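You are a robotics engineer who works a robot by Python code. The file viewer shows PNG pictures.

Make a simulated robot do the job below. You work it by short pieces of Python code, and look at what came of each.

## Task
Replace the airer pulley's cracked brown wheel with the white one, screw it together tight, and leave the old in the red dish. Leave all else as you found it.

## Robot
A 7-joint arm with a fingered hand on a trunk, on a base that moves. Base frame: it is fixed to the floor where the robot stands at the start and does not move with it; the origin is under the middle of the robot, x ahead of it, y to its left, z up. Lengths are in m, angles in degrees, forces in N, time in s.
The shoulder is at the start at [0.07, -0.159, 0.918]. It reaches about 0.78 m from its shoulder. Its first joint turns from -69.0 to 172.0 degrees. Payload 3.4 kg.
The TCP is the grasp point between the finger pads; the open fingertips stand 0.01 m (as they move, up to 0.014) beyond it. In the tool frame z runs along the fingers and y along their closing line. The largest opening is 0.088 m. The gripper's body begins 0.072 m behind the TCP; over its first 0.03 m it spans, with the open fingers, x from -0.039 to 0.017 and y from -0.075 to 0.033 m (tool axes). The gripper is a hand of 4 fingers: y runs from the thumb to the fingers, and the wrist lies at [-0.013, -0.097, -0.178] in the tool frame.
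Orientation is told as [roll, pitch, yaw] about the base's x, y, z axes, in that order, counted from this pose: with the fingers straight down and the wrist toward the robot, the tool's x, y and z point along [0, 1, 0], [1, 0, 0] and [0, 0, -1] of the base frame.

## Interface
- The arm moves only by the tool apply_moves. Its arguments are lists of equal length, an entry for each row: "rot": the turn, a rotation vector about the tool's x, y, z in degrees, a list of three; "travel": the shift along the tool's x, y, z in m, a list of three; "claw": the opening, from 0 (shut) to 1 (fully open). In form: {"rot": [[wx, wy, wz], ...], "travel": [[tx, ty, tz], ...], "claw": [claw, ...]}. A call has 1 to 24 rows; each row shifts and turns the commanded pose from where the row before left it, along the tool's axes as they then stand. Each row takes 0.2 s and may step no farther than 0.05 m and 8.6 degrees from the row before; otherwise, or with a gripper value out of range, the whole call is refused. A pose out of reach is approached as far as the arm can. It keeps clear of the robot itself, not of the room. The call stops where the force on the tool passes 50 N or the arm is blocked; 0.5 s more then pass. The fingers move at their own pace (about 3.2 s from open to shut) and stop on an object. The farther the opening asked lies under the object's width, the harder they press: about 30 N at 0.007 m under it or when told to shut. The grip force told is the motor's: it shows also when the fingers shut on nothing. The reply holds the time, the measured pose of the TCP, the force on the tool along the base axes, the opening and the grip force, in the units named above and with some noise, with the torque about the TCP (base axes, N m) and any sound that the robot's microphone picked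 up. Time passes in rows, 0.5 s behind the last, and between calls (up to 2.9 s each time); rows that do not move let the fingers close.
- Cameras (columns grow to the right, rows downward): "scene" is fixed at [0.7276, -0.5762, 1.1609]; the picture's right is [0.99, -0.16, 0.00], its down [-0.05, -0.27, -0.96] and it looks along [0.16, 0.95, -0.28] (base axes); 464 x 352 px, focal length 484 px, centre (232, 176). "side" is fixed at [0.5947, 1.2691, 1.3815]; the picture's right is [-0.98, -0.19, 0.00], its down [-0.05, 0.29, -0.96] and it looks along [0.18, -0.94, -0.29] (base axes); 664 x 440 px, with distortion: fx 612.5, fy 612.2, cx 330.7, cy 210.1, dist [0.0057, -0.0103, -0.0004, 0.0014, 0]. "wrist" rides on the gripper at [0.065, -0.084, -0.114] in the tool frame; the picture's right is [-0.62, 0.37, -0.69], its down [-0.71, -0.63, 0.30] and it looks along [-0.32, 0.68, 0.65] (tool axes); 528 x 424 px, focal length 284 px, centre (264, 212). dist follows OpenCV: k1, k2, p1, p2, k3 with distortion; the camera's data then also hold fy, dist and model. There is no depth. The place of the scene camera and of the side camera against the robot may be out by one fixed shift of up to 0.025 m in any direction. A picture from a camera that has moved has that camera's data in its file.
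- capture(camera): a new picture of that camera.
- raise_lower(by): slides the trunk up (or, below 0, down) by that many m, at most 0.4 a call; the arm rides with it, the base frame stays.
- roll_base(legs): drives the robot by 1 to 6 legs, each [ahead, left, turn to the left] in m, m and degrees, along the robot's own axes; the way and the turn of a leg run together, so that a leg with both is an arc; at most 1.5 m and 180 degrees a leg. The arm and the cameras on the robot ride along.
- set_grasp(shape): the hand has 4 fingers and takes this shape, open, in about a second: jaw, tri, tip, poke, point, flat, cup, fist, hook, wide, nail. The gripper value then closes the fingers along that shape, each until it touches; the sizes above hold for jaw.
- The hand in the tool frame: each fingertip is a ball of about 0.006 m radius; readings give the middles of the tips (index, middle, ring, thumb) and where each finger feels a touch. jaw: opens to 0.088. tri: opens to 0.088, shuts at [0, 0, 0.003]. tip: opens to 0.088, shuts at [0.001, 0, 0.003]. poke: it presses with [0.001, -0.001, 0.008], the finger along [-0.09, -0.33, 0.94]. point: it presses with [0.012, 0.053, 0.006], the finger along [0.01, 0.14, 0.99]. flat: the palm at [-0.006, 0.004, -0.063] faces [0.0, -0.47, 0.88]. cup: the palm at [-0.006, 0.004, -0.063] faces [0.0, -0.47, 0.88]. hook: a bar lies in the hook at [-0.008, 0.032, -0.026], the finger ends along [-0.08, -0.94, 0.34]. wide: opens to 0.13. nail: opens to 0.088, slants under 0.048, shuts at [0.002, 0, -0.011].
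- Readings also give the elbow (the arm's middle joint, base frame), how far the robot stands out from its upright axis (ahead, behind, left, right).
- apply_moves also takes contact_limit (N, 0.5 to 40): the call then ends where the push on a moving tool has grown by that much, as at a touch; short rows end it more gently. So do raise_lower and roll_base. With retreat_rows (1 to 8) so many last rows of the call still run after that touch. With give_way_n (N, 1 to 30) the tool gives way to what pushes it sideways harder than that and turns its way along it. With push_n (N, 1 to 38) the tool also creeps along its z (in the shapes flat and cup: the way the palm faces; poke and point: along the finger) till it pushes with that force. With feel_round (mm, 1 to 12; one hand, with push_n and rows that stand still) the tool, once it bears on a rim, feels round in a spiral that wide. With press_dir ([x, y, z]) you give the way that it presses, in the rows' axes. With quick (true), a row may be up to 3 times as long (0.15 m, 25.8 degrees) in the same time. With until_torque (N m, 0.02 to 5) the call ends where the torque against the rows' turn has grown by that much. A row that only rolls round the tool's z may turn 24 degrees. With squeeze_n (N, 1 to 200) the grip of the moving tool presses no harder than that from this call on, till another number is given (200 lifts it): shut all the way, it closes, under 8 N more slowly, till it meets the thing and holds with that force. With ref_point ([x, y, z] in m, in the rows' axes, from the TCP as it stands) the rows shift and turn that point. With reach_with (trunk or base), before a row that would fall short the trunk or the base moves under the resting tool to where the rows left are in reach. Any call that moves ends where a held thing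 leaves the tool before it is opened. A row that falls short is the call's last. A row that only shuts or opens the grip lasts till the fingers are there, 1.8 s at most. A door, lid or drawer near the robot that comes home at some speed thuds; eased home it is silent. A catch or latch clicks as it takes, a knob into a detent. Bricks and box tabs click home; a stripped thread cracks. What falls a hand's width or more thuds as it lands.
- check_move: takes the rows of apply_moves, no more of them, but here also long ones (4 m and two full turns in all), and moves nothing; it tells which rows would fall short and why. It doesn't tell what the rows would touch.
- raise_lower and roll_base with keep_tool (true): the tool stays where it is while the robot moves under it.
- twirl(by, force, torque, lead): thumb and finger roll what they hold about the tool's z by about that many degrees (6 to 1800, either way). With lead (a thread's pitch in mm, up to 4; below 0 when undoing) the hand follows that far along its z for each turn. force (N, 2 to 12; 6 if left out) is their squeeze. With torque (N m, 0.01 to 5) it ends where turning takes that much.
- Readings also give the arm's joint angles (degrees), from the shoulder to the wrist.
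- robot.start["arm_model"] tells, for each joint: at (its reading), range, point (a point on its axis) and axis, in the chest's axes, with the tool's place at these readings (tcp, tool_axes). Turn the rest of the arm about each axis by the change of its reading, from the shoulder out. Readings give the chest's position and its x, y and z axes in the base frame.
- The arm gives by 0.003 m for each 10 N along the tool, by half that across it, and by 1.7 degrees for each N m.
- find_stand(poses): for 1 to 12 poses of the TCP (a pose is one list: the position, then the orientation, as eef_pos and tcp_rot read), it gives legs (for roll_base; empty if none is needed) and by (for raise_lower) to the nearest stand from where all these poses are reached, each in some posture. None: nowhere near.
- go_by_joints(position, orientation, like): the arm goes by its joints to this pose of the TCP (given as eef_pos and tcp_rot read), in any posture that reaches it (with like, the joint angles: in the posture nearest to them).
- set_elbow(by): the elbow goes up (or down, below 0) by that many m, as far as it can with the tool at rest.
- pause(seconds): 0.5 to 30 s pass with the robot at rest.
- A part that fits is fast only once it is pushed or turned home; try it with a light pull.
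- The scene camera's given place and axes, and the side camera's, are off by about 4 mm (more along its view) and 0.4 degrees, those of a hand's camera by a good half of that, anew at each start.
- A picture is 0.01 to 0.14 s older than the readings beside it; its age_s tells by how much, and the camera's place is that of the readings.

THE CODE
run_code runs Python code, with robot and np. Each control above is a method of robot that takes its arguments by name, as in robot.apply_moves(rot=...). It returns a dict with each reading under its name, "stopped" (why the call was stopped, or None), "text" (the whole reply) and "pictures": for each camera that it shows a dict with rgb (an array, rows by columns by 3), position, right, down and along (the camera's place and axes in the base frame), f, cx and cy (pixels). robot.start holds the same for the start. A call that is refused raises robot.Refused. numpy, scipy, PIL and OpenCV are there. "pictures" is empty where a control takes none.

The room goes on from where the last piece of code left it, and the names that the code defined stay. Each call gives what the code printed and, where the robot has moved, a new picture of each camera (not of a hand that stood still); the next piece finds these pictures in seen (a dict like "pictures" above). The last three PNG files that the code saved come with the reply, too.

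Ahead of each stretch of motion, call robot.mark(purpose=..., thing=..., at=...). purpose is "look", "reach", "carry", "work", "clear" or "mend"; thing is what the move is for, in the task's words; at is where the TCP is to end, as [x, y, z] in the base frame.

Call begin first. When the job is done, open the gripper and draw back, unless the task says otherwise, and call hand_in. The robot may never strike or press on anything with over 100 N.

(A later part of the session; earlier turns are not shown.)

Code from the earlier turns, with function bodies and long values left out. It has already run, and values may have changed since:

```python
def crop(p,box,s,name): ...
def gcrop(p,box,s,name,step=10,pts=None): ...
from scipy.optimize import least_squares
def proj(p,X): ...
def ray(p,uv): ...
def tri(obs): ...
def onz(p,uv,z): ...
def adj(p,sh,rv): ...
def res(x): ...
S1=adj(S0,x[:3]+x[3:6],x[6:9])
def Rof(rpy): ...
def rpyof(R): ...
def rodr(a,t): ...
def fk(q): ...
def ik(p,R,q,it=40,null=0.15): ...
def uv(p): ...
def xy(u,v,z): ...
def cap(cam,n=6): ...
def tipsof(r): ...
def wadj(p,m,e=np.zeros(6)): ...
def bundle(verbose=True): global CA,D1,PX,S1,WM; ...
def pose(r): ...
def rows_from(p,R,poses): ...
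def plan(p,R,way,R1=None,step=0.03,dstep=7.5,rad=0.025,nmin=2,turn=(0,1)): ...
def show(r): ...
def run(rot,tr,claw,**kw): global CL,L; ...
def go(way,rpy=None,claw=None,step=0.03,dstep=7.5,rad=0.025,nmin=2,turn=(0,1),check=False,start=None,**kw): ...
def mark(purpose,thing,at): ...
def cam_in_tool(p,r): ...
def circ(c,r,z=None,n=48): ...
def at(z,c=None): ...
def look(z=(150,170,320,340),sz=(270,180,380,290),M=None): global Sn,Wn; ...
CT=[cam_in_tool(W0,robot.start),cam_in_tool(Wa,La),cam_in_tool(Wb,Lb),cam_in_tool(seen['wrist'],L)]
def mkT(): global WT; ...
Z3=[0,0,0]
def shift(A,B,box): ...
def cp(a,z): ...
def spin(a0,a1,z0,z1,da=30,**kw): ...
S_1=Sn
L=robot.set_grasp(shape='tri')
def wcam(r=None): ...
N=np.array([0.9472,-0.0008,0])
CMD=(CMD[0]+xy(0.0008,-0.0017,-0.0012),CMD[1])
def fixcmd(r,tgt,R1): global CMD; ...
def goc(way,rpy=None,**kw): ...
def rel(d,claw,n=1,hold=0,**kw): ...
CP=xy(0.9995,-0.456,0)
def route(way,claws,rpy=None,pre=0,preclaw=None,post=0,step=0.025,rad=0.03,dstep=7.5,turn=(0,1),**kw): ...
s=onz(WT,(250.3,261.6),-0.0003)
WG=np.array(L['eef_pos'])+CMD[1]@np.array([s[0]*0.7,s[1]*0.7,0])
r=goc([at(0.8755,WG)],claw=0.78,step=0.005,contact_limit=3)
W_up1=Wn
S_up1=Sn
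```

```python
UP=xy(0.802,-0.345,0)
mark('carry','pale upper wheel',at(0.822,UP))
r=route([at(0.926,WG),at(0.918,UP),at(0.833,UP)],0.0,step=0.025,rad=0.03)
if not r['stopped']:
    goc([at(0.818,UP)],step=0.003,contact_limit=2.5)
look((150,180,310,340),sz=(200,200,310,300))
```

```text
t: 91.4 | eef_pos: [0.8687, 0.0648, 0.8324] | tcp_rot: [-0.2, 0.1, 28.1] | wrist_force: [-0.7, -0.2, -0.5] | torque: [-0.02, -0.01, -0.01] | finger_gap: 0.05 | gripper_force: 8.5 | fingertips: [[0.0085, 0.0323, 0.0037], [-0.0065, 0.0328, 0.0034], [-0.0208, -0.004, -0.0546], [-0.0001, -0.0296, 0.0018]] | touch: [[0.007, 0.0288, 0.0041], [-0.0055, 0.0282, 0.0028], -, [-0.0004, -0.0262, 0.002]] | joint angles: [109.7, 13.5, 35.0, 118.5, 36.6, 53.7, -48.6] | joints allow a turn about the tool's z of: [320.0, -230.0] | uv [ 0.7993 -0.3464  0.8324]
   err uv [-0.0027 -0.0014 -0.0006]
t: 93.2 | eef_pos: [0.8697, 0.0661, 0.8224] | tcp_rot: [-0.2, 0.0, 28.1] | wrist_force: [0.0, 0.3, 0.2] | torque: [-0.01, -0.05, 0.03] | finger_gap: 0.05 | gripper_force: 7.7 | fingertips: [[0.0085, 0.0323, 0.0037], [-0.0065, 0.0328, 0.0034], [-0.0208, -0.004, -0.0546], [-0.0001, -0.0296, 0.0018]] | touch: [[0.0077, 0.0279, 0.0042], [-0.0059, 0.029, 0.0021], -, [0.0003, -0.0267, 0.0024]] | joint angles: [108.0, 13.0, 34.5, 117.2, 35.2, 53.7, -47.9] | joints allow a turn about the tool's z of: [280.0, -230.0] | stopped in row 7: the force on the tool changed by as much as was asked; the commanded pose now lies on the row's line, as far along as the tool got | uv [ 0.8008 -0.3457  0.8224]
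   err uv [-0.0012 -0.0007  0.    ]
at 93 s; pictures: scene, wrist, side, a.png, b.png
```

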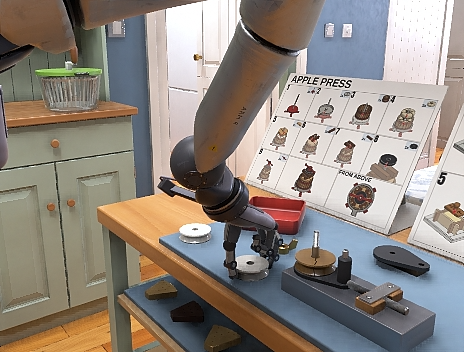

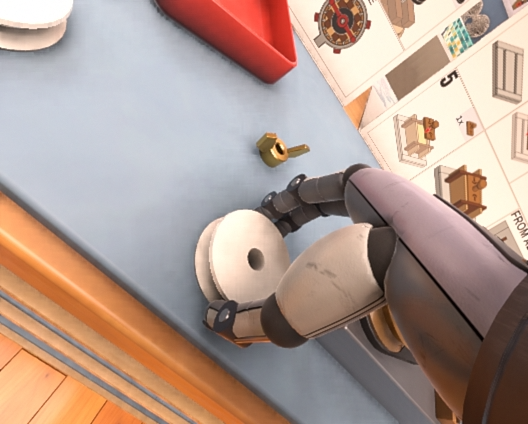

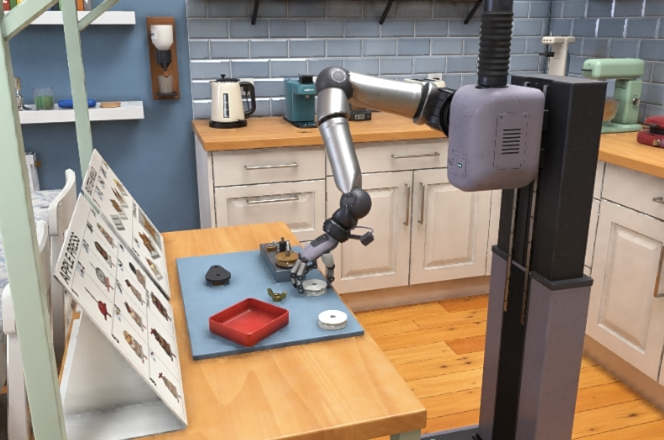

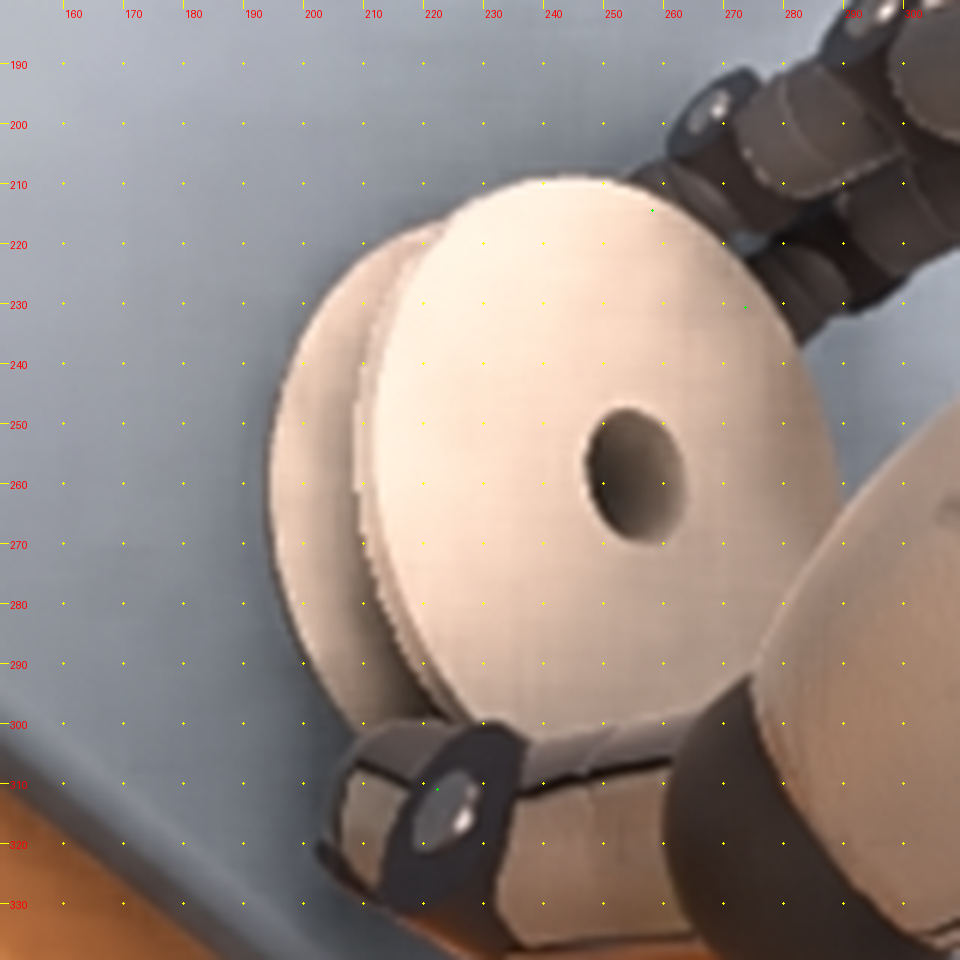

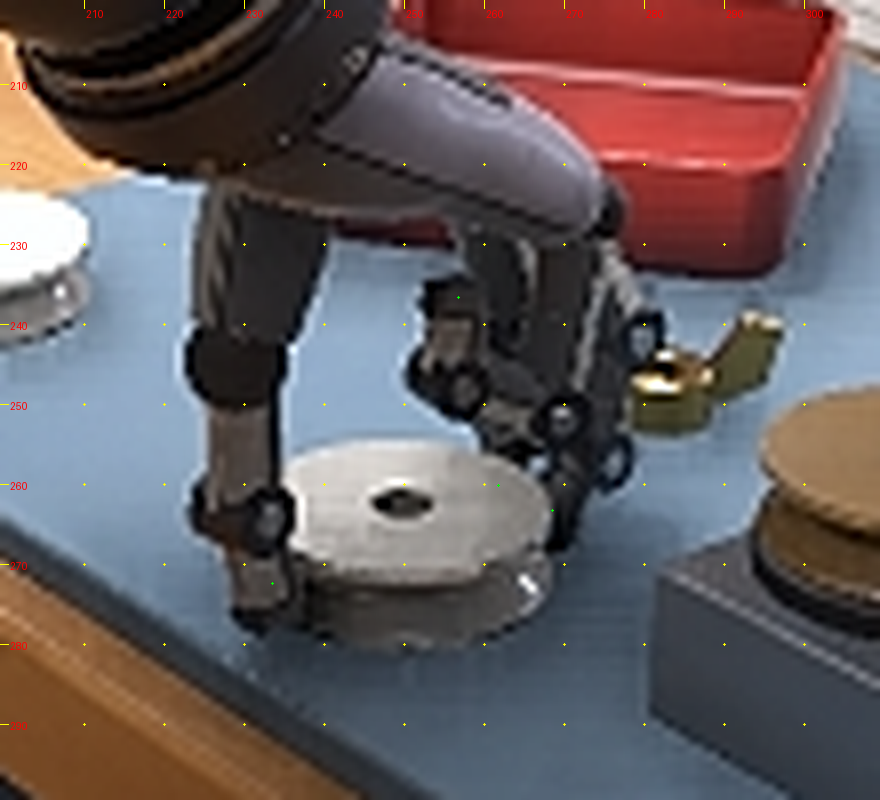

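```python
L_upp=L; W_upp=Wn; CMD_upp=CMD
mark('clear','pale upper wheel',at(0.8224,UP))
rel(Z3,0.78,hold=2)
mark('reach','cracked brown wheel',at(0.859,WG))
r=route([at(0.92,UP),at(0.93,WG),at(0.882,WG)],0.78,step=0.028,rad=0.03)
if not r['stopped']: r=goc([at(0.8595,WG)],step=0.005,contact_limit=3)
if not r['stopped']: rel(Z3,0.0,hold=6,squeeze_n=8)
look((170,180,330,340),sz=(275,200,365,290))
```

```text
t: 94.8 | eef_pos: [0.8696, 0.066, 0.8224] | tcp_rot: [-0.2, 0.0, 28.1] | wrist_force: [0.3, 0.3, 0.2] | mean force: [0.26, 0.04, 0.18] | torque: [-0.03, 0.01, -0.01] | finger_gap: 0.0683 | gripper_force: 0.1 | fingertips: [[0.0081, 0.0401, 0.0035], [-0.0072, 0.0399, 0.0027], [-0.0206, -0.0058, -0.0473], [0.0001, -0.0406, 0.0024]] | joint angles: [108.0, 13.0, 34.5, 117.2, 35.2, 53.7, -47.8] | joints allow a turn about the tool's z of: [280.0, -230.0] | uv [ 0.8006 -0.3458  0.8224]
t: 97.6 | eef_pos: [0.945, -0.0017, 0.8812] | tcp_rot: [-0.2, 0.0, 28.1] | wrist_force: [0.1, -0.1, 0.1] | torque: [0.0, 0.0, 0.04] | finger_gap: 0.0685 | gripper_force: 0.0 | fingertips: [[0.0081, 0.0401, 0.0035], [-0.0072, 0.0399, 0.0027], [-0.0215, -0.006, -0.0463], [0.0001, -0.0406, 0.0024]] | joint angles: [122.6, 30.8, 26.4, 120.9, 37.3, 41.0, -63.5] | joints allow a turn about the tool's z of: [340.0, -220.0] | uv [ 0.8359 -0.4408  0.8812]
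   err uv [-0.0026 -0.0001 -0.0008]
t: 99.5 | eef_pos: [0.9459, -0.0006, 0.8598] | tcp_rot: [-0.2, 0.0, 28.1] | wrist_force: [0.0, 0.0, 0.0] | torque: [0.0, 0.0, -0.02] | finger_gap: 0.0685 | gripper_force: 0.1 | fingertips: [[0.0081, 0.0401, 0.0035], [-0.0072, 0.0399, 0.0027], [-0.0215, -0.006, -0.0463], [0.0001, -0.0406, 0.0024]] | joint angles: [118.0, 30.3, 27.0, 118.7, 33.6, 41.8, -61.2] | joints allow a turn about the tool's z of: [340.0, -210.0] | uv [ 0.8372 -0.4402  0.8598]
   err uv [-0.0013  0.0004  0.0003]
t: 102.1 | eef_pos: [0.946, -0.0004, 0.8598] | tcp_rot: [-0.2, 0.0, 28.1] | wrist_force: [0.0, 0.7, 0.7] | mean force: [0.21, -0.06, -0.07] | torque: [0.04, -0.01, -0.01] | finger_gap: 0.0499 | gripper_force: 8.1 | fingertips: [[0.0092, 0.0311, 0.0033], [-0.0069, 0.0314, 0.0031], [-0.0209, -0.0057, -0.0545], [-0.0001, -0.0317, 0.0026]] | touch: [[0.0073, 0.0268, 0.0041], [-0.0057, 0.0264, 0.0023], -, [0.0, -0.0269, 0.0017]] | joint angles: [118.0, 30.3, 27.0, 118.7, 33.6, 41.8, -61.2] | joints allow a turn about the tool's z of: [340.0, -210.0] | uv [ 0.8374 -0.4401  0.8598]
at 102 s; pictures: scene, wrist, side, a.png, b.png
```

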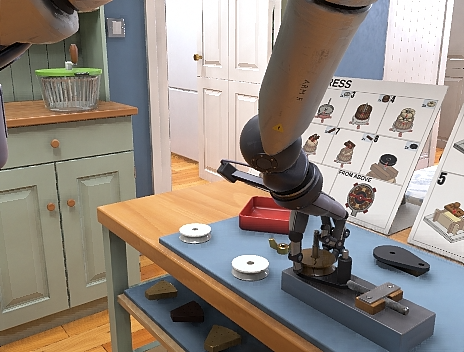

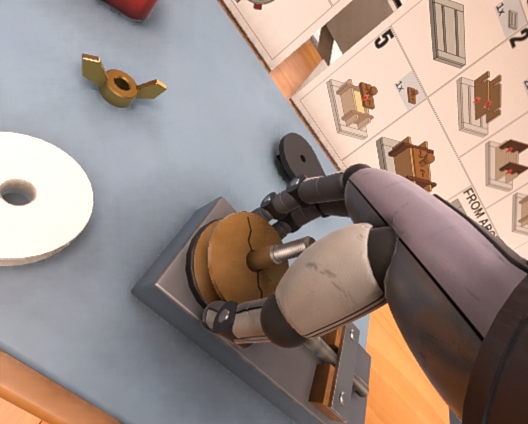

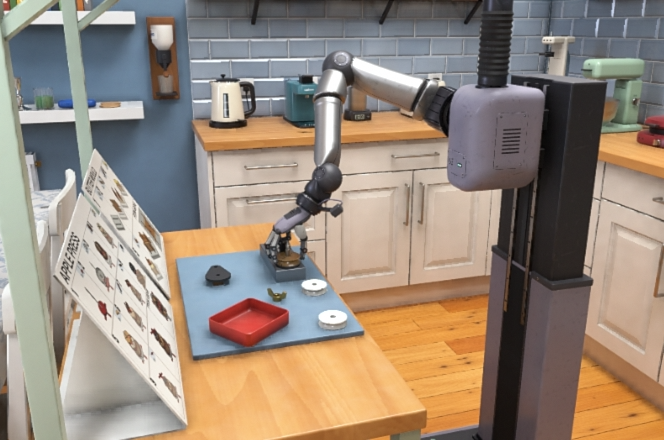

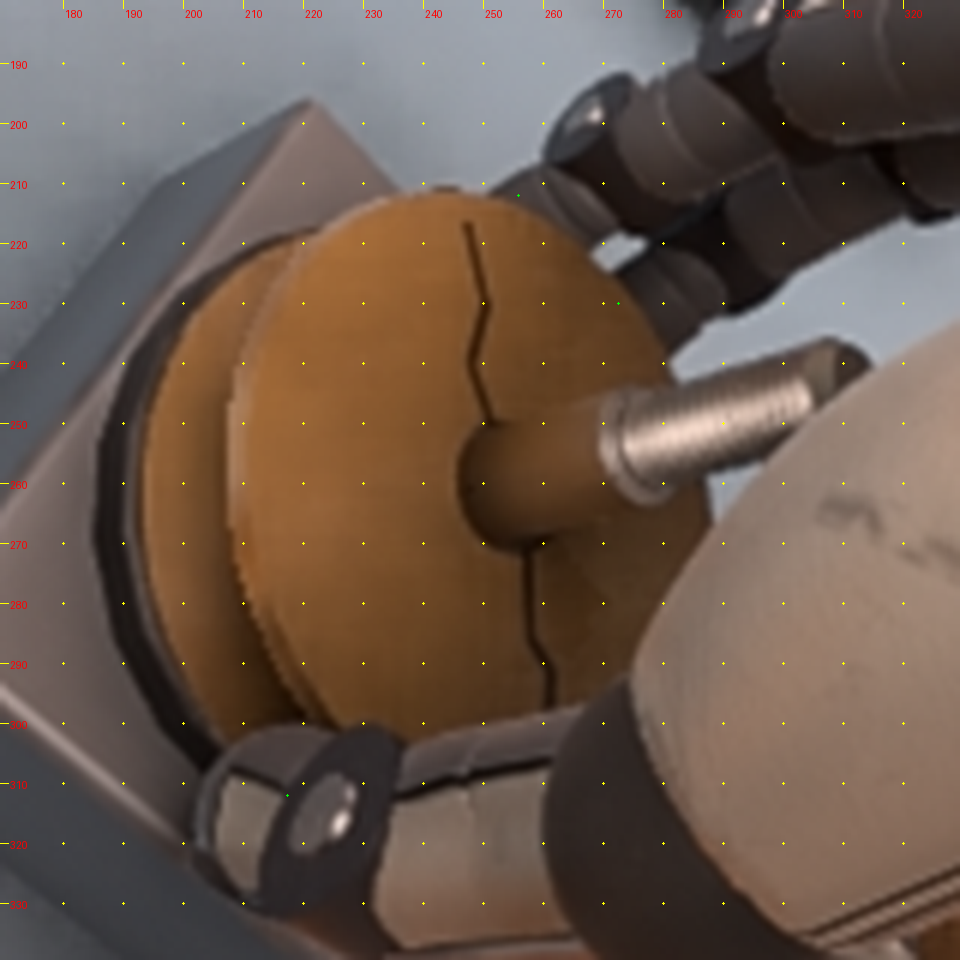

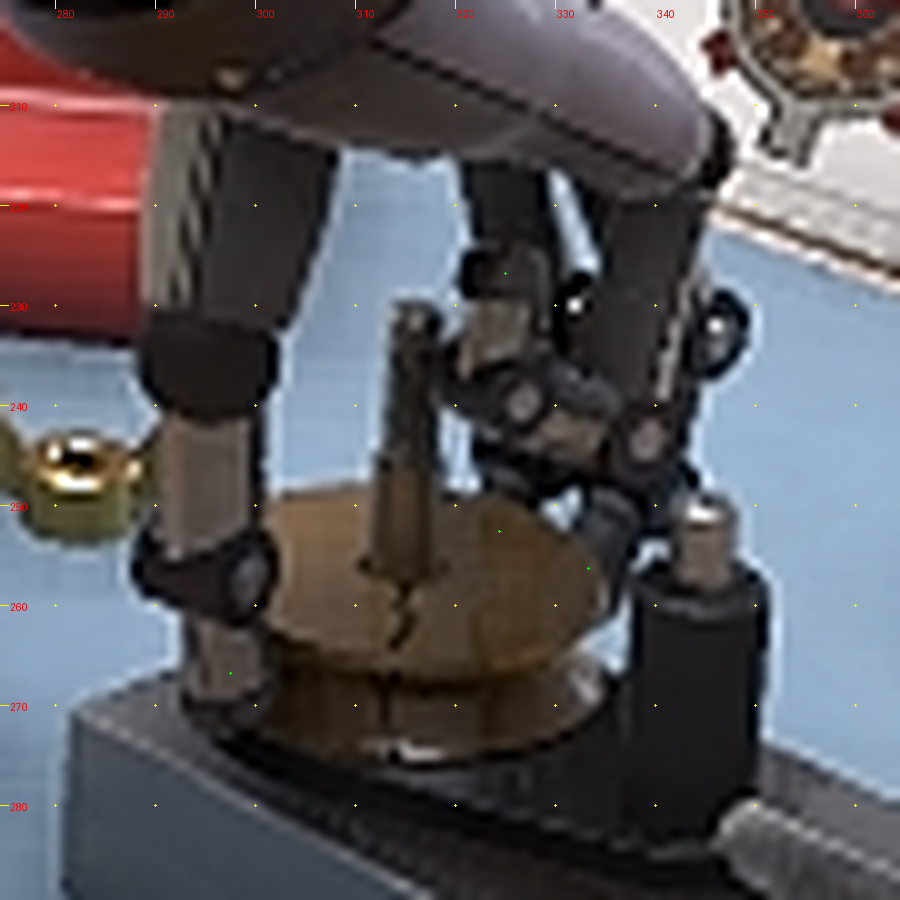

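```python
W_br0=Wn; L_br0=L
dc=np.array([onz(CA['wa'],q,0.8404) for q in [(134,117),(209,146),(211,222.5),(129,210)]]); print(dc); DC=dc.mean(0); print(uv(DC))
DP=DC+xy(-0.005,0.001,0)
mark('carry','cracked brown wheel',at(0.827,DP))
r=rel([0,0,0.056],0.0,n=12,contact_limit=4.5)
W_br1=wadj(cap('wrist',5),WM); L_br1=L; S_br1=dict(S1); S_br1['rgb']=cap('scene',2)['rgb']
if not r['stopped']: r=route([at(0.928,WG),at(0.915,DP),at(0.848,DP)],0.0,step=0.03,rad=0.035)
if not r['stopped']: r=goc([at(0.821,DP)],step=0.004,contact_limit=2.5)
look((110,130,350,370),sz=(215,140,325,250))
```

```text
[[0.9319 0.3359 0.8404]
 [1.0285 0.2908 0.8404]
 [0.9774 0.1852 0.8404]
 [0.8826 0.2277 0.8404]]
[ 0.9665 -0.2139  0.8404]
t: 105.0 | eef_pos: [0.9446, -0.0007, 0.9159] | tcp_rot: [-0.2, 0.0, 28.1] | wrist_force: [0.3, -0.1, 0.0] | torque: [0.02, 0.0, -0.01] | finger_gap: 0.0499 | gripper_force: 8.3 | fingertips: [[0.0092, 0.0311, 0.0033], [-0.0069, 0.0314, 0.0031], [-0.0211, -0.0037, -0.0557], [-0.0001, -0.0317, 0.0026]] | touch: [[0.0071, 0.0274, 0.0037], [-0.0059, 0.0285, 0.0029], -, [-0.0003, -0.0268, 0.0021]] | joint angles: [130.2, 30.1, 25.3, 123.4, 44.6, 39.0, -67.2] | joints allow a turn about the tool's z of: [340.0, -220.0] | uv [ 0.836  -0.4397  0.9159]
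t: 108.9 | eef_pos: [0.9494, 0.2594, 0.8491] | tcp_rot: [-0.2, 0.1, 28.1] | wrist_force: [0.1, -0.1, -0.1] | torque: [0.0, 0.01, -0.02] | finger_gap: 0.0499 | gripper_force: 8.1 | fingertips: [[0.0092, 0.0311, 0.0033], [-0.0069, 0.0314, 0.0031], [-0.0211, -0.0037, -0.0557], [-0.0001, -0.0317, 0.0026]] | touch: [[0.0074, 0.0269, 0.0043], [-0.0061, 0.0276, 0.0029], -, [-0.0002, -0.027, 0.0023]] | joint angles: [97.9, -13.0, 39.0, 59.0, 81.9, 39.1, -92.0] | joints allow a turn about the tool's z of: [30.0, -30.0] | uv [ 0.9612 -0.2116  0.8491]
   err uv [-0.0003  0.0012  0.0011]
t: 111.4 | eef_pos: [0.9491, 0.2572, 0.8282] | tcp_rot: [-0.2, 0.0, 28.1] | wrist_force: [0.7, -0.5, 0.2] | torque: [-0.01, -0.02, 0.0] | finger_gap: 0.0497 | gripper_force: 7.9 | fingertips: [[0.0092, 0.0311, 0.0033], [-0.0069, 0.0314, 0.0031], [-0.0206, -0.0024, -0.0546], [-0.0001, -0.0317, 0.0026]] | touch: [[0.0081, 0.0269, 0.0032], [-0.0054, 0.0269, 0.003], -, [0.0001, -0.0275, 0.0015]] | joint angles: [94.8, -13.8, 37.6, 56.5, 80.3, 38.0, -91.0] | joints allow a turn about the tool's z of: [30.0, -30.0] | stopped in row 10: the force on the tool changed by as much as was asked; the commanded pose now lies on the row's line, as far along as the tool got | uv [ 0.9599 -0.2135  0.8282]
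   err uv [-0.0016 -0.0006  0.    ]
at 111 s; pictures: scene, wrist, side, a.png, b.png
```

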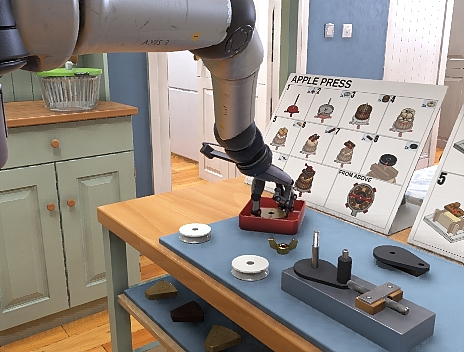

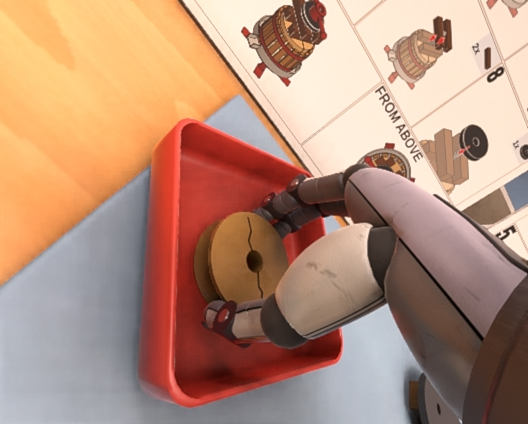

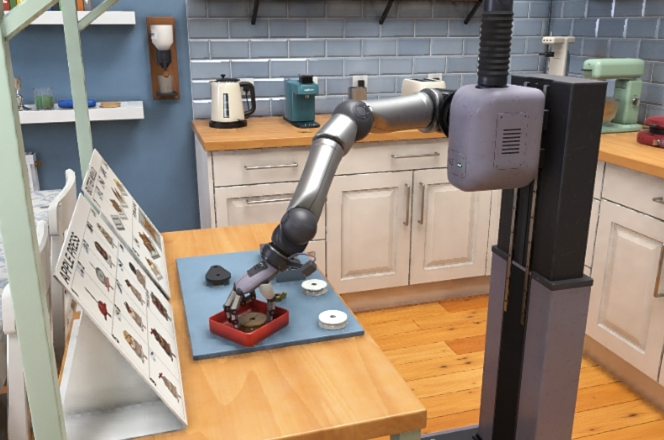

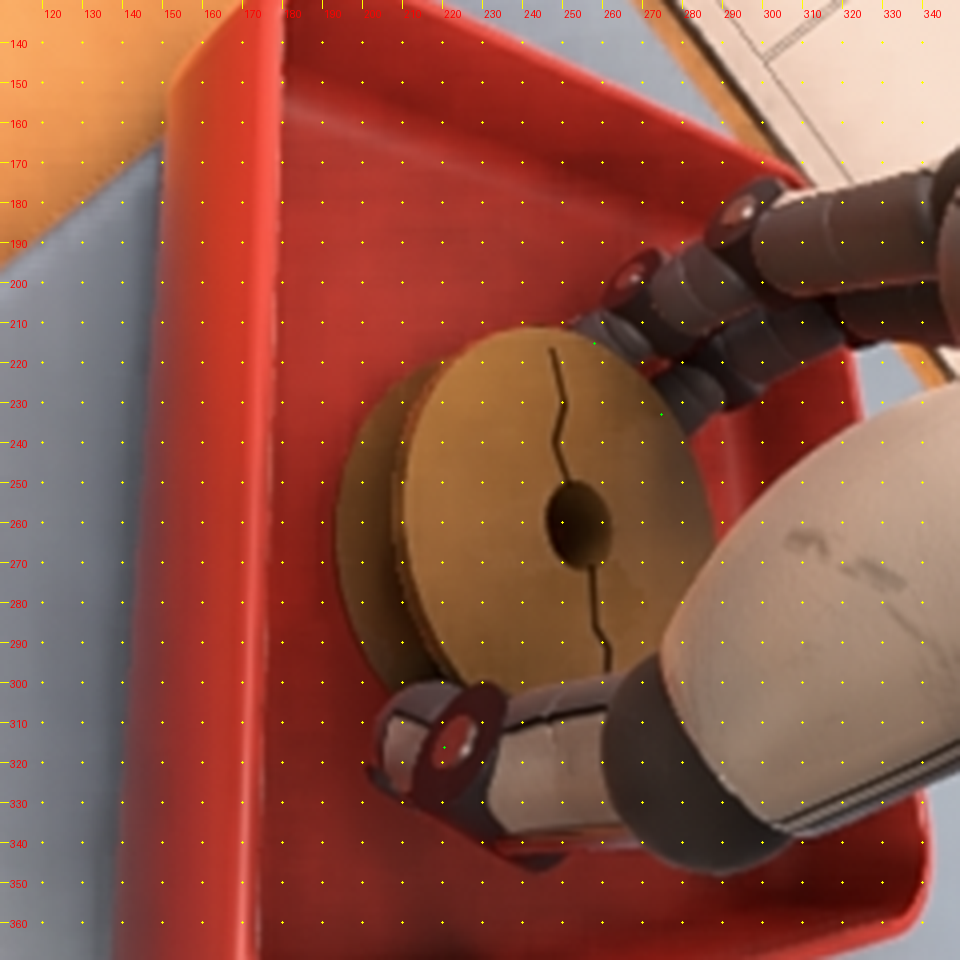

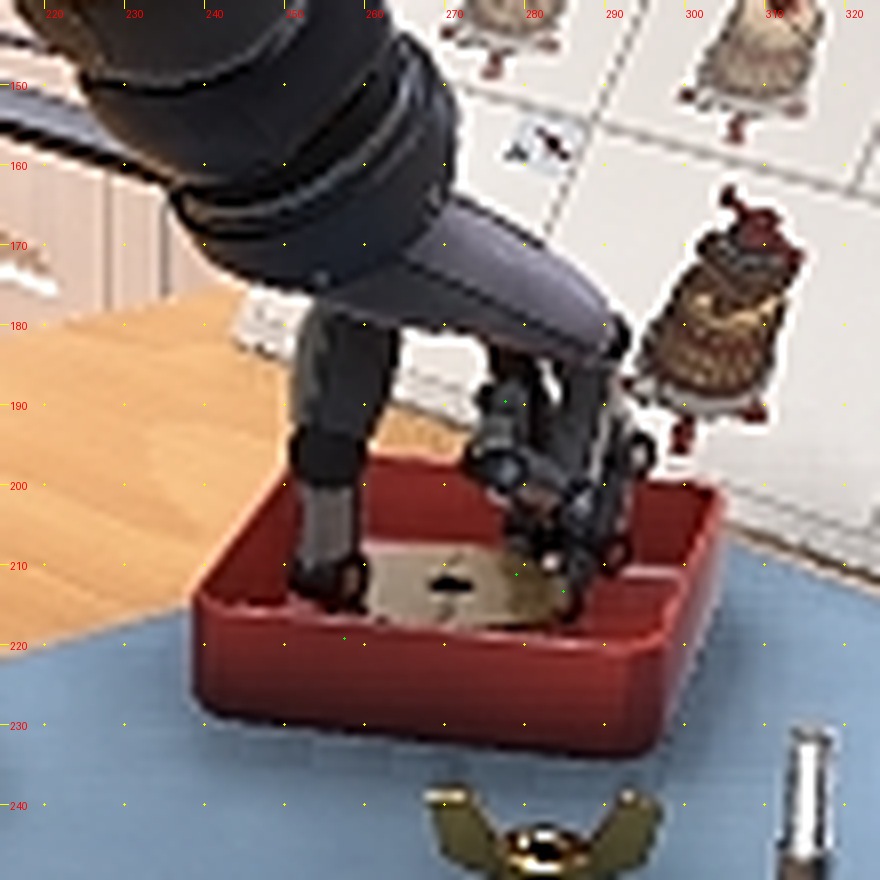

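```python
mark('clear','cracked brown wheel',at(0.828,DP))
rel(Z3,0.73,hold=2)
NW=PX['newhole']+[-0.0005,0,0]
mark('reach','new white wheel',at(0.846,NW))
r=route([at(0.882,DP),at(0.882,NW),at(0.846,NW)],lambda p,f:0.73 if f<0.3 else 0.79,step=0.028,rad=0.025)
look((150,180,310,340),sz=(150,170,240,260),M=np.vstack([circ(NW,0.0275),NW]))
CT.append(cam_in_tool(cap('wrist',1),L)); mkT()
```

```text
t: 112.9 | eef_pos: [0.9491, 0.2574, 0.828] | tcp_rot: [-0.2, 0.0, 28.1] | wrist_force: [-0.3, 1.0, 0.4] | mean force: [0.17, -0.04, 0.07] | torque: [-0.02, 0.0, 0.0] | finger_gap: 0.0657 | gripper_force: 0.2 | fingertips: [[0.0082, 0.0371, 0.0044], [-0.0073, 0.0384, 0.0029], [-0.0202, -0.0063, -0.0471], [-0.0005, -0.0393, 0.0031]] | joint angles: [94.7, -13.8, 37.6, 56.4, 80.3, 38.0, -91.1] | joints allow a turn about the tool's z of: [30.0, -30.0] | uv [ 0.96   -0.2133  0.828 ]
t: 115.7 | eef_pos: [0.8011, 0.2089, 0.8438] | tcp_rot: [-0.2, 0.0, 28.1] | wrist_force: [0.3, -0.5, 1.0] | torque: [0.0, 0.01, 0.0] | finger_gap: 0.0701 | gripper_force: 0.0 | fingertips: [[0.008, 0.0401, 0.0038], [-0.0069, 0.0415, 0.0026], [-0.0202, -0.0063, -0.0471], [0.0001, -0.0416, 0.0028]] | joint angles: [106.5, -12.8, 45.5, 95.7, 60.6, 55.1, -55.1] | joints allow a turn about the tool's z of: [70.0, -160.0] | uv [ 0.8064 -0.1874  0.8438]
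   err uv [-0.0008 -0.0004 -0.0022]
at 116 s; pictures: scene, wrist, side, a.png, b.png
```

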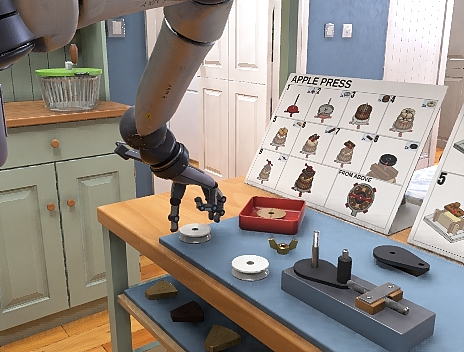

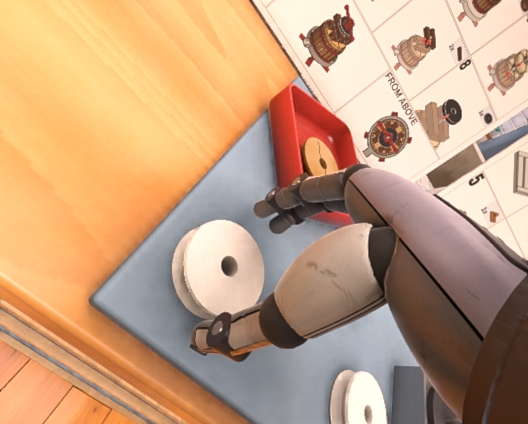

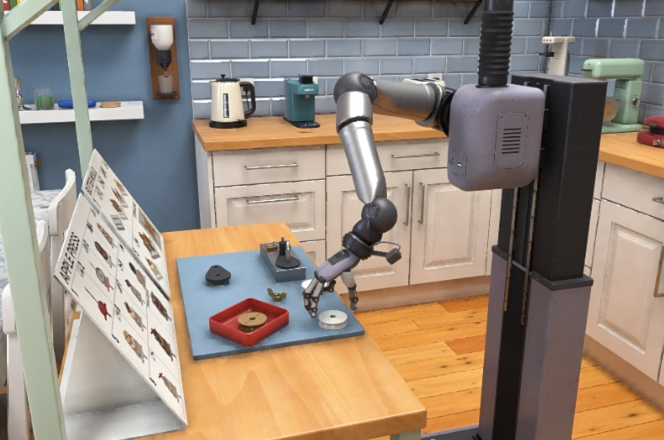

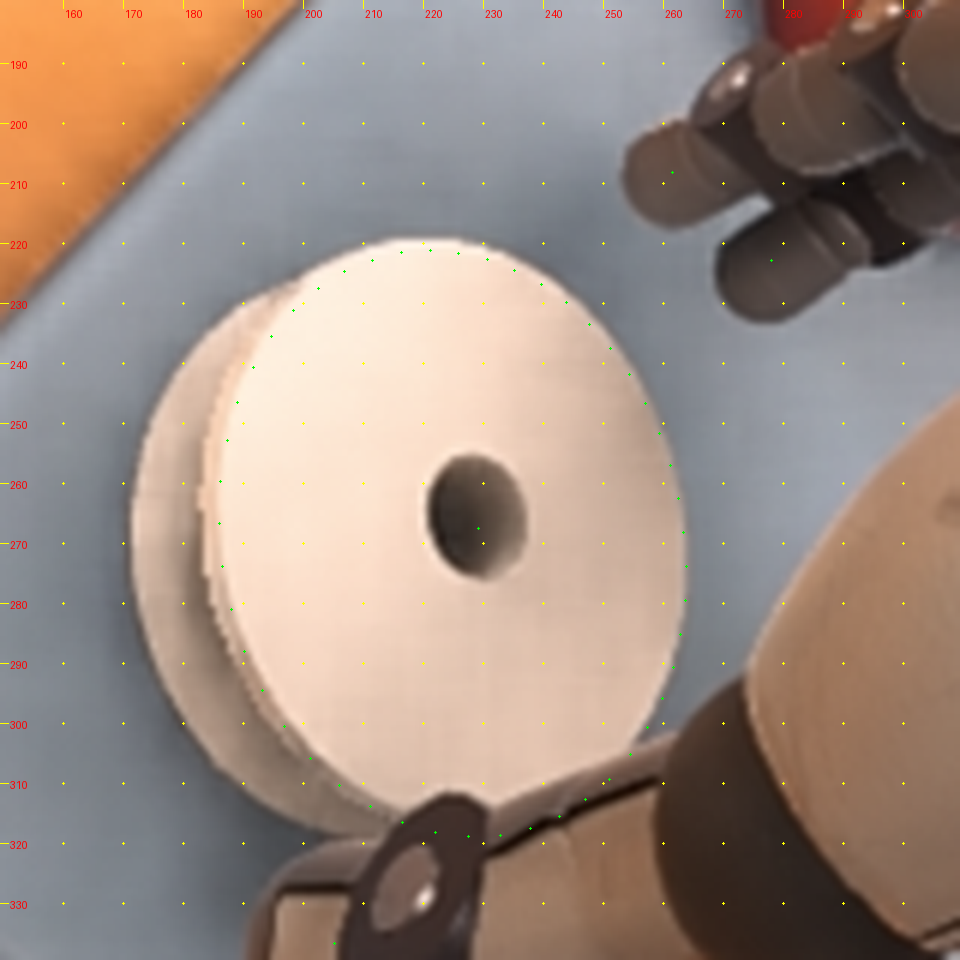

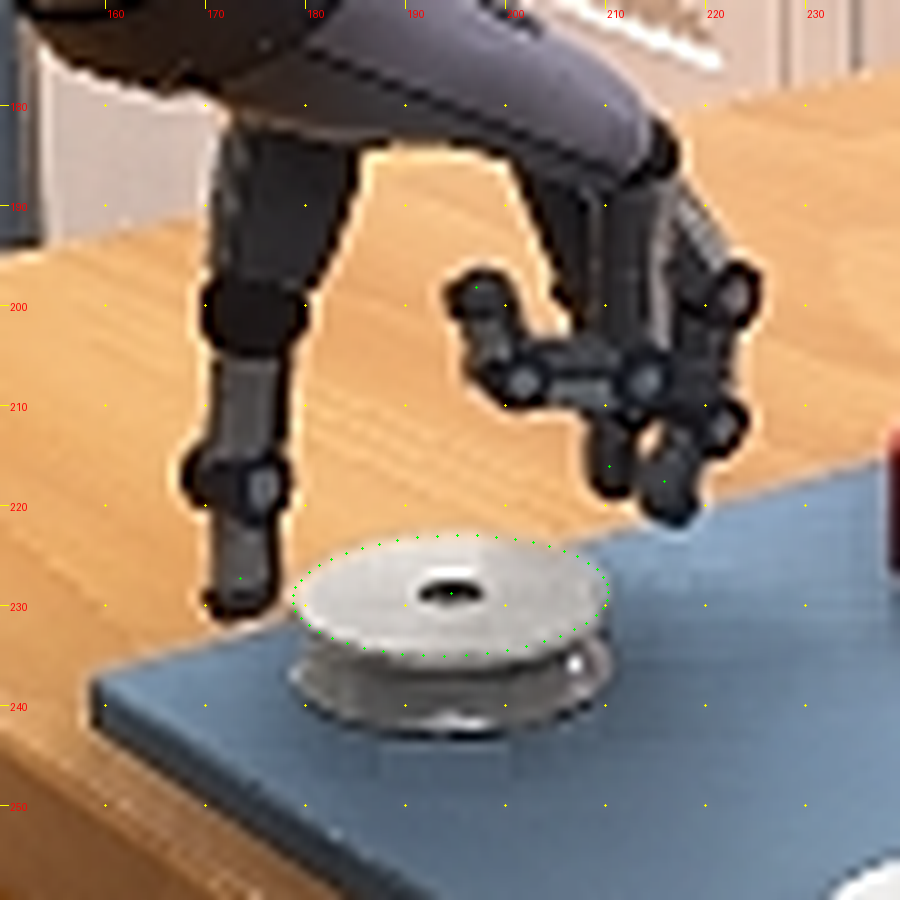

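```python
print(onz(WT,(229,265.5),0.016))
NG=NW+xy(0.0008,0.0008,0)
mark('reach','new white wheel',at(0.8238,NG))
r=goc([at(0.8238,NG)],step=0.005,contact_limit=3)
rel(Z3,0.0,hold=6,squeeze_n=8)
W_n0=cap('wrist',5); L_n0=L
gcrop(W_n0,(170,180,330,340),6,'c.png')
if abs(L['finger_gap']-0.05)<0.004:
    mark('carry','new white wheel',at(0.918,WG))
    route([at(0.915,NG),at(0.942,WG),at(0.9185,WG)],0.0,step=0.03,rad=0.035,post=1)
look((150,180,310,340),sz=(275,185,365,275))
```

```text
[0.0027 0.0003 0.016 ]
t: 117.3 | eef_pos: [0.7985, 0.2098, 0.8235] | tcp_rot: [-0.2, 0.0, 28.1] | wrist_force: [-1.0, -0.7, 0.2] | torque: [0.0, -0.01, -0.03] | finger_gap: 0.0701 | gripper_force: 0.1 | fingertips: [[0.008, 0.0401, 0.0038], [-0.0069, 0.0415, 0.0026], [-0.0202, -0.0063, -0.0471], [0.0001, -0.0416, 0.0028]] | joint angles: [101.2, -11.8, 46.4, 93.5, 56.7, 57.5, -55.9] | joints allow a turn about the tool's z of: [70.0, -150.0] | uv [ 0.8045 -0.1854  0.8235]
   err uv [-0.0034  0.0008 -0.0003]
t: 120.3 | eef_pos: [0.8005, 0.2105, 0.8223] | tcp_rot: [-0.2, 0.1, 28.1] | wrist_force: [-1.1, 0.2, 0.7] | mean force: [-0.04, 0.15, 0.23] | torque: [-0.02, 0.03, 0.01] | finger_gap: 0.049 | gripper_force: 7.6 | fingertips: [[0.0071, 0.0304, 0.0031], [-0.006, 0.0294, 0.0032], [-0.0203, -0.0057, -0.0554], [0.0001, -0.0321, 0.0033]] | touch: [[0.0071, 0.0257, 0.0024], [-0.0076, 0.0251, 0.003], -, [0.0003, -0.0281, 0.0032]] | joint angles: [101.1, -11.8, 46.3, 93.4, 56.7, 57.4, -56.0] | joints allow a turn about the tool's z of: [70.0, -150.0] | uv [ 0.8066 -0.1857  0.8223]
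t: 124.7 | eef_pos: [0.9466, -0.0034, 0.9169] | tcp_rot: [-0.2, 0.0, 28.1] | wrist_force: [0.5, -0.4, -1.4] | torque: [0.01, 0.0, -0.02] | finger_gap: 0.049 | gripper_force: 7.7 | fingertips: [[0.0071, 0.0304, 0.0031], [-0.006, 0.0294, 0.0032], [-0.0204, -0.0037, -0.0548], [0.0001, -0.0321, 0.0033]] | touch: [[0.0063, 0.026, 0.0022], [-0.0071, 0.0265, 0.0032], -, [-0.0006, -0.0286, 0.0031]] | joint angles: [126.6, 36.4, 30.0, 123.3, 45.7, 43.1, -74.4] | joints allow a turn about the tool's z of: [340.0, -220.0] | uv [ 0.8365 -0.443   0.9169]
   err uv [-0.002  -0.0024 -0.0016]
at 125 s; pictures: scene, wrist, side, c.png, a.png, b.png
```

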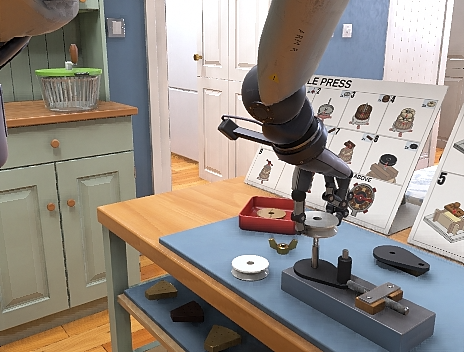

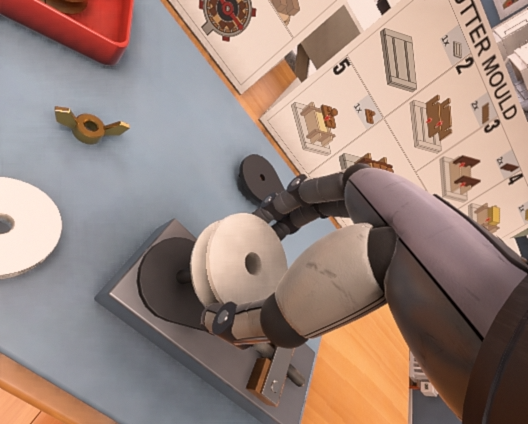

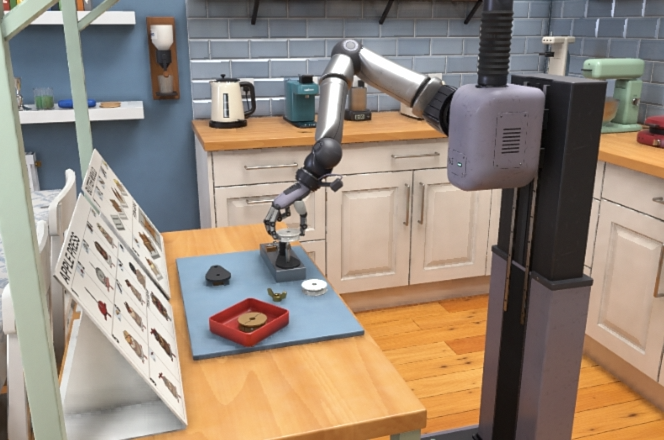

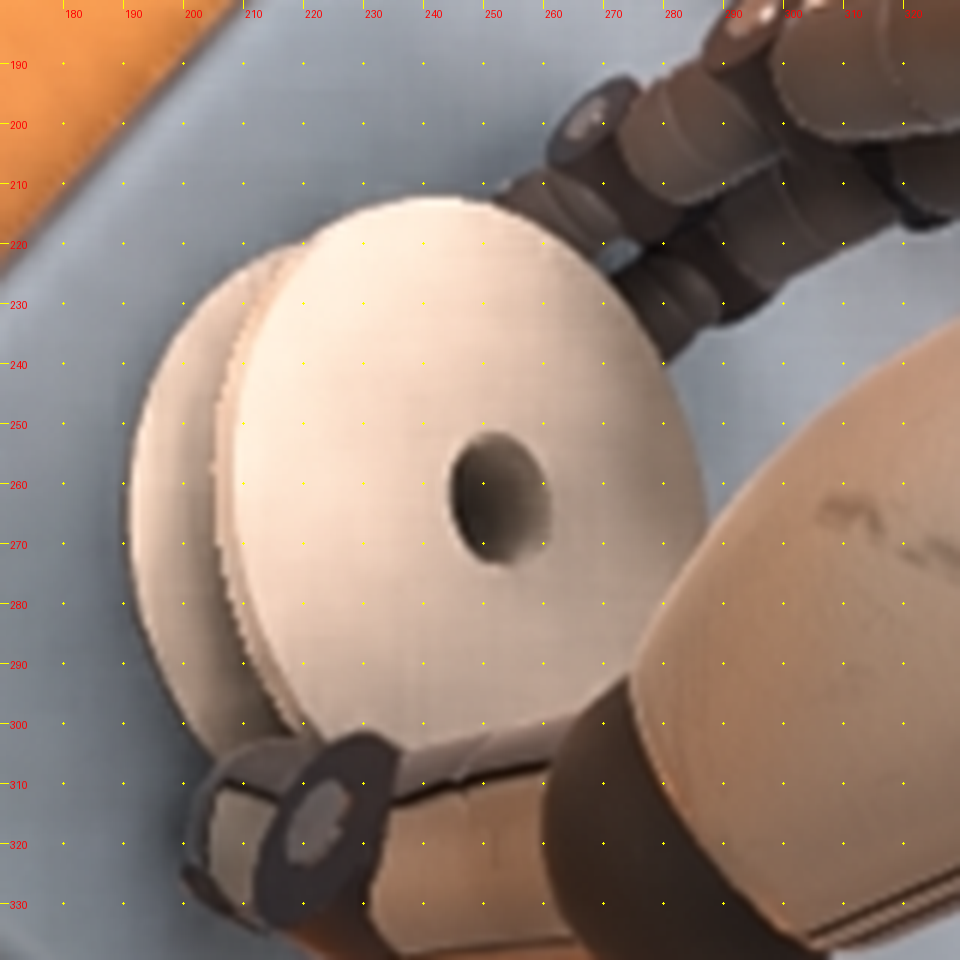

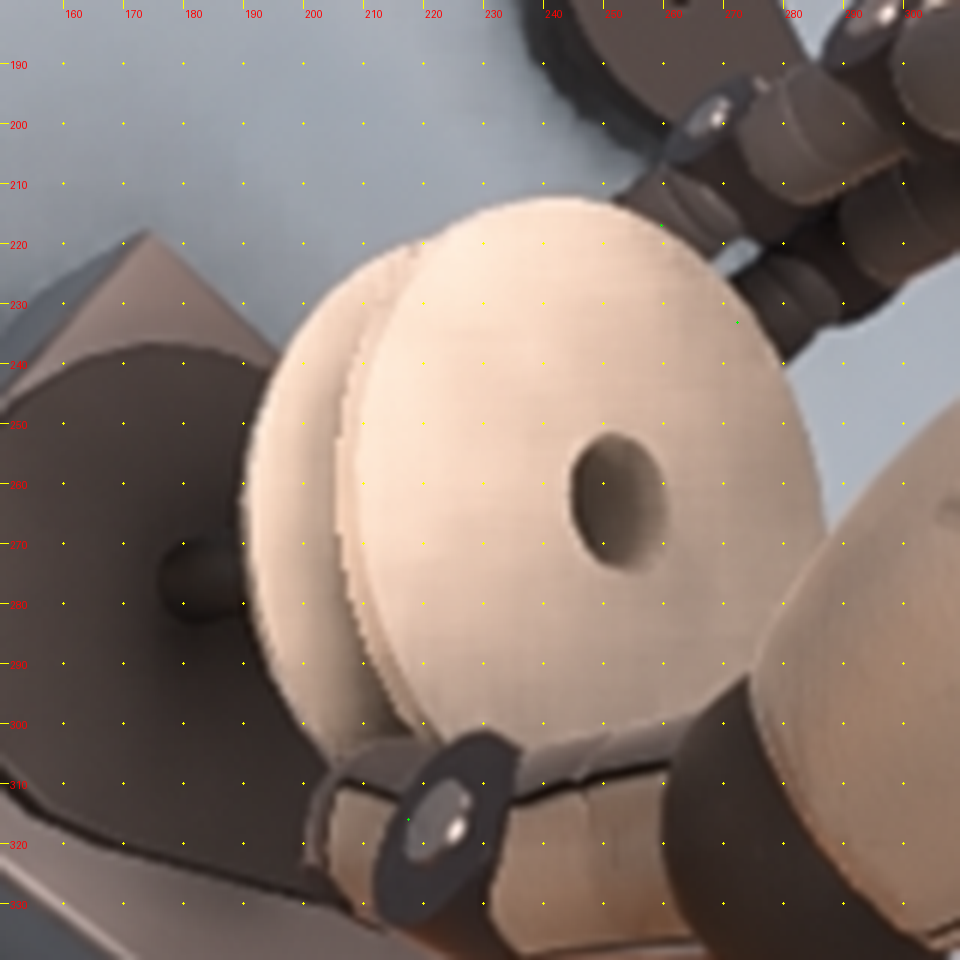

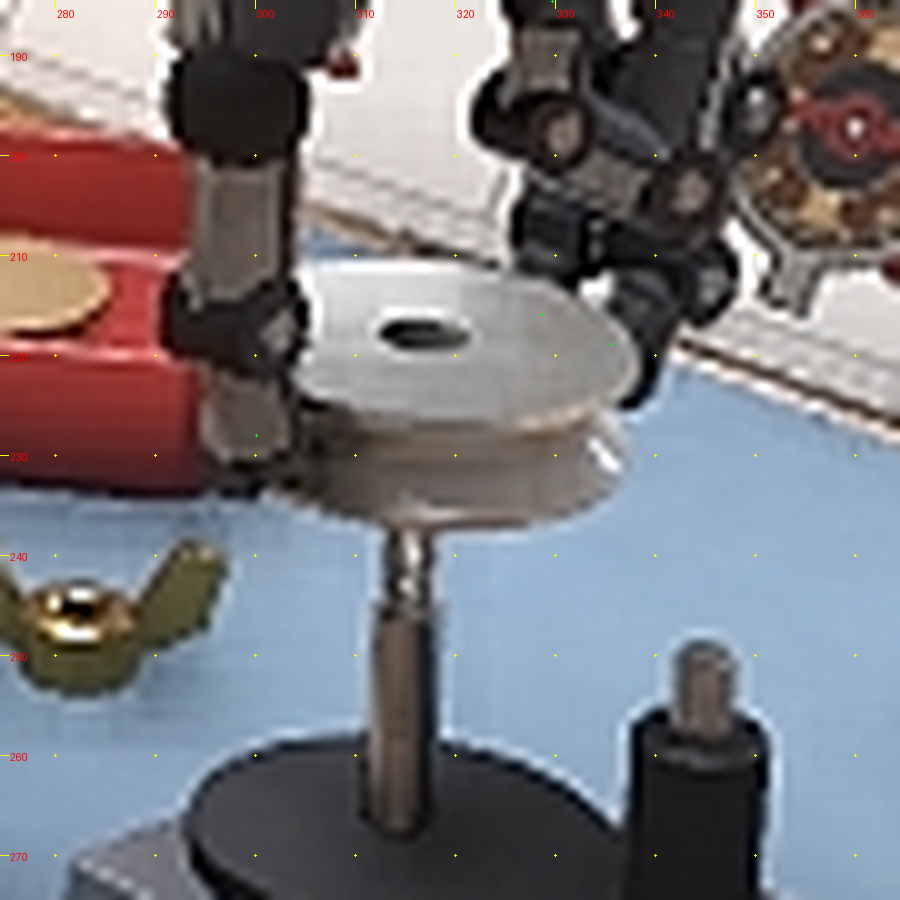

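```python
def edgefit(p,c0,r,z,arcs=None,w=2.5,n=90,sign=0):
    # fit a level circle (known r, z) to image edges; returns centre pixel
    from scipy.ndimage import map_coordinates, gaussian_filter
    g=gaussian_filter(p['rgb'].astype(float),(0.5,0.5,0)); c=np.array([c0[0],c0[1],z])
    for it in range(3):
        Q=proj(p,circ(c,r,z,n)); cc=proj(p,c)[0]; T=np.roll(Q,-1,0)-np.roll(Q,1,0); Nn=np.stack([T[:,1],-T[:,0]],1); Nn/=np.linalg.norm(Nn,axis=1)[:,None]; Nn*=np.sign(((Q-cc)*Nn).sum(1))[:,None]
        ang=np.degrees(np.arctan2(-(Q-cc)[:,1],(Q-cc)[:,0]))%360
        ok=np.ones(n,bool) if arcs is None else np.any([((ang-a)%360)<((b-a)%360) for a,b in arcs],0)
        s=np.linspace(-w,w,41); E=[]
        for q,nn in zip(Q,Nn):
            X=q[None]+s[:,None]*nn; v=np.stack([map_coordinates(g[...,k],[X[:,1],X[:,0]],order=1) for k in range(3)],1)
            d=np.linalg.norm(np.gradient(v,axis=0),axis=1)**3; E.append(q+nn*(d*s).sum()/(d.sum()+1e-9))
        E=np.array(E)
        so=least_squares(lambda x:((proj(p,circ([x[0],x[1],z],x[2],z,n))-E)*Nn).sum(1)[ok].tolist()+[(x[2]-r)/0.0003],[c[0],c[1],r],loss='soft_l1',f_scale=0.3)
        c=np.array([so.x[0],so.x[1],z])
    return proj(p,c)[0],so.x[2],so.cost
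def ef(p,uv0,r,z,**kw):
    o=edgefit(p,onz(p,uv0,z),r,z,**kw); print('   fit',o); return o[0]
hw=ef(Wn,(252.6,263),0.0057,0.922); hs=ef(Sn,(316.9,217.8),0.0057,0.922,w=1.5)
H,e=tri([(Wn,hw),(Sn,hs)]); print('hole',uv(H),e)
bw=ef(Wn,(181.7,276.2),0.005,0.847,arcs=[(90,270)],w=2); bw2=ef(Wn,(181.7,276.2),0.029,0.847,arcs=[(80,130)],w=2)
Bx,e=tri([(Wn,bw),(Sn,(314.6,266.5))]); print('base',uv(Bx),e)
for W_,S_,a,b in ((W_up1,S_up1,(255,258.4),(316.4,215.3)),(W_br1,S_br1,(254,260.5),(316,217.6))):
    print('ref',uv(tri([(W_,ef(W_,a,0.0057,0.922)),(S_,ef(S_,b,0.0057,0.922,w=1.5))])[0]))
bwr=ef(W_br1,(183.5,279),0.005,0.847,arcs=[(90,270)],w=3); print('ref base',uv(tri([(W_br1,bwr),(Sn,(314.6,266.5))])[0]))
M=np.vstack([circ(Bx,0.005,n=24),circ(Bx,0.029),circ(H,0.0057,n=24),circ(H,0.0275),circ(H,0.0275,H[2]-0.016),circ(Bx,0.004,0.899,16)])
gcrop(Wn,(130,200,300,340),6,'a.png',pts=proj(Wn,M)); gcrop(Sn,(280,195,360,285),11,'b.png',pts=proj(Sn,M)); gcrop(W_br1,(130,200,300,340),6,'c.png')
```

```text
fit (array([252.7127, 262.9384]), np.float64(0.005579905489474277), np.float64(3.3784164788251942))
   fit (array([316.9163, 218.0221]), np.float64(0.005713377218255997), np.float64(0.43545073124864525))
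hole [ 0.8351 -0.4428  0.9201] [array([ 0.5, -0.2]), array([-0.2,  0.1])]
   fit (array([182.0085, 276.4799]), np.float64(0.004887094854976271), np.float64(0.21937331995383036))
   fit (array([180.6645, 277.8671]), np.float64(0.029000057363888953), np.float64(0.14082244134927))
base [ 0.8383 -0.4406  0.8478] [array([ 0.4, -0.1]), array([-0.2,  0.1])]
   fit (array([255.1649, 258.5206]), np.float64(0.005862690247355594), np.float64(1.140959062318995))
   fit (array([316.5558, 215.4539]), np.float64(0.005264716361643225), np.float64(1.276134272456301))
ref [ 0.8392 -0.4386  0.9217]
   fit (array([254.1548, 260.7372]), np.float64(0.005736678045600066), np.float64(1.4064649708828418))
   fit (array([315.6048, 217.924 ]), np.float64(0.00546810284734919), np.float64(1.047957181673649))
ref [ 0.8363 -0.4394  0.9188]
   fit (array([186.7557, 279.1885]), np.float64(0.0048415578204263334), np.float64(3.6900706910687138))
ref base [ 0.8382 -0.4403  0.8476]
at 125 s; pictures: a.png, b.png, c.png
```

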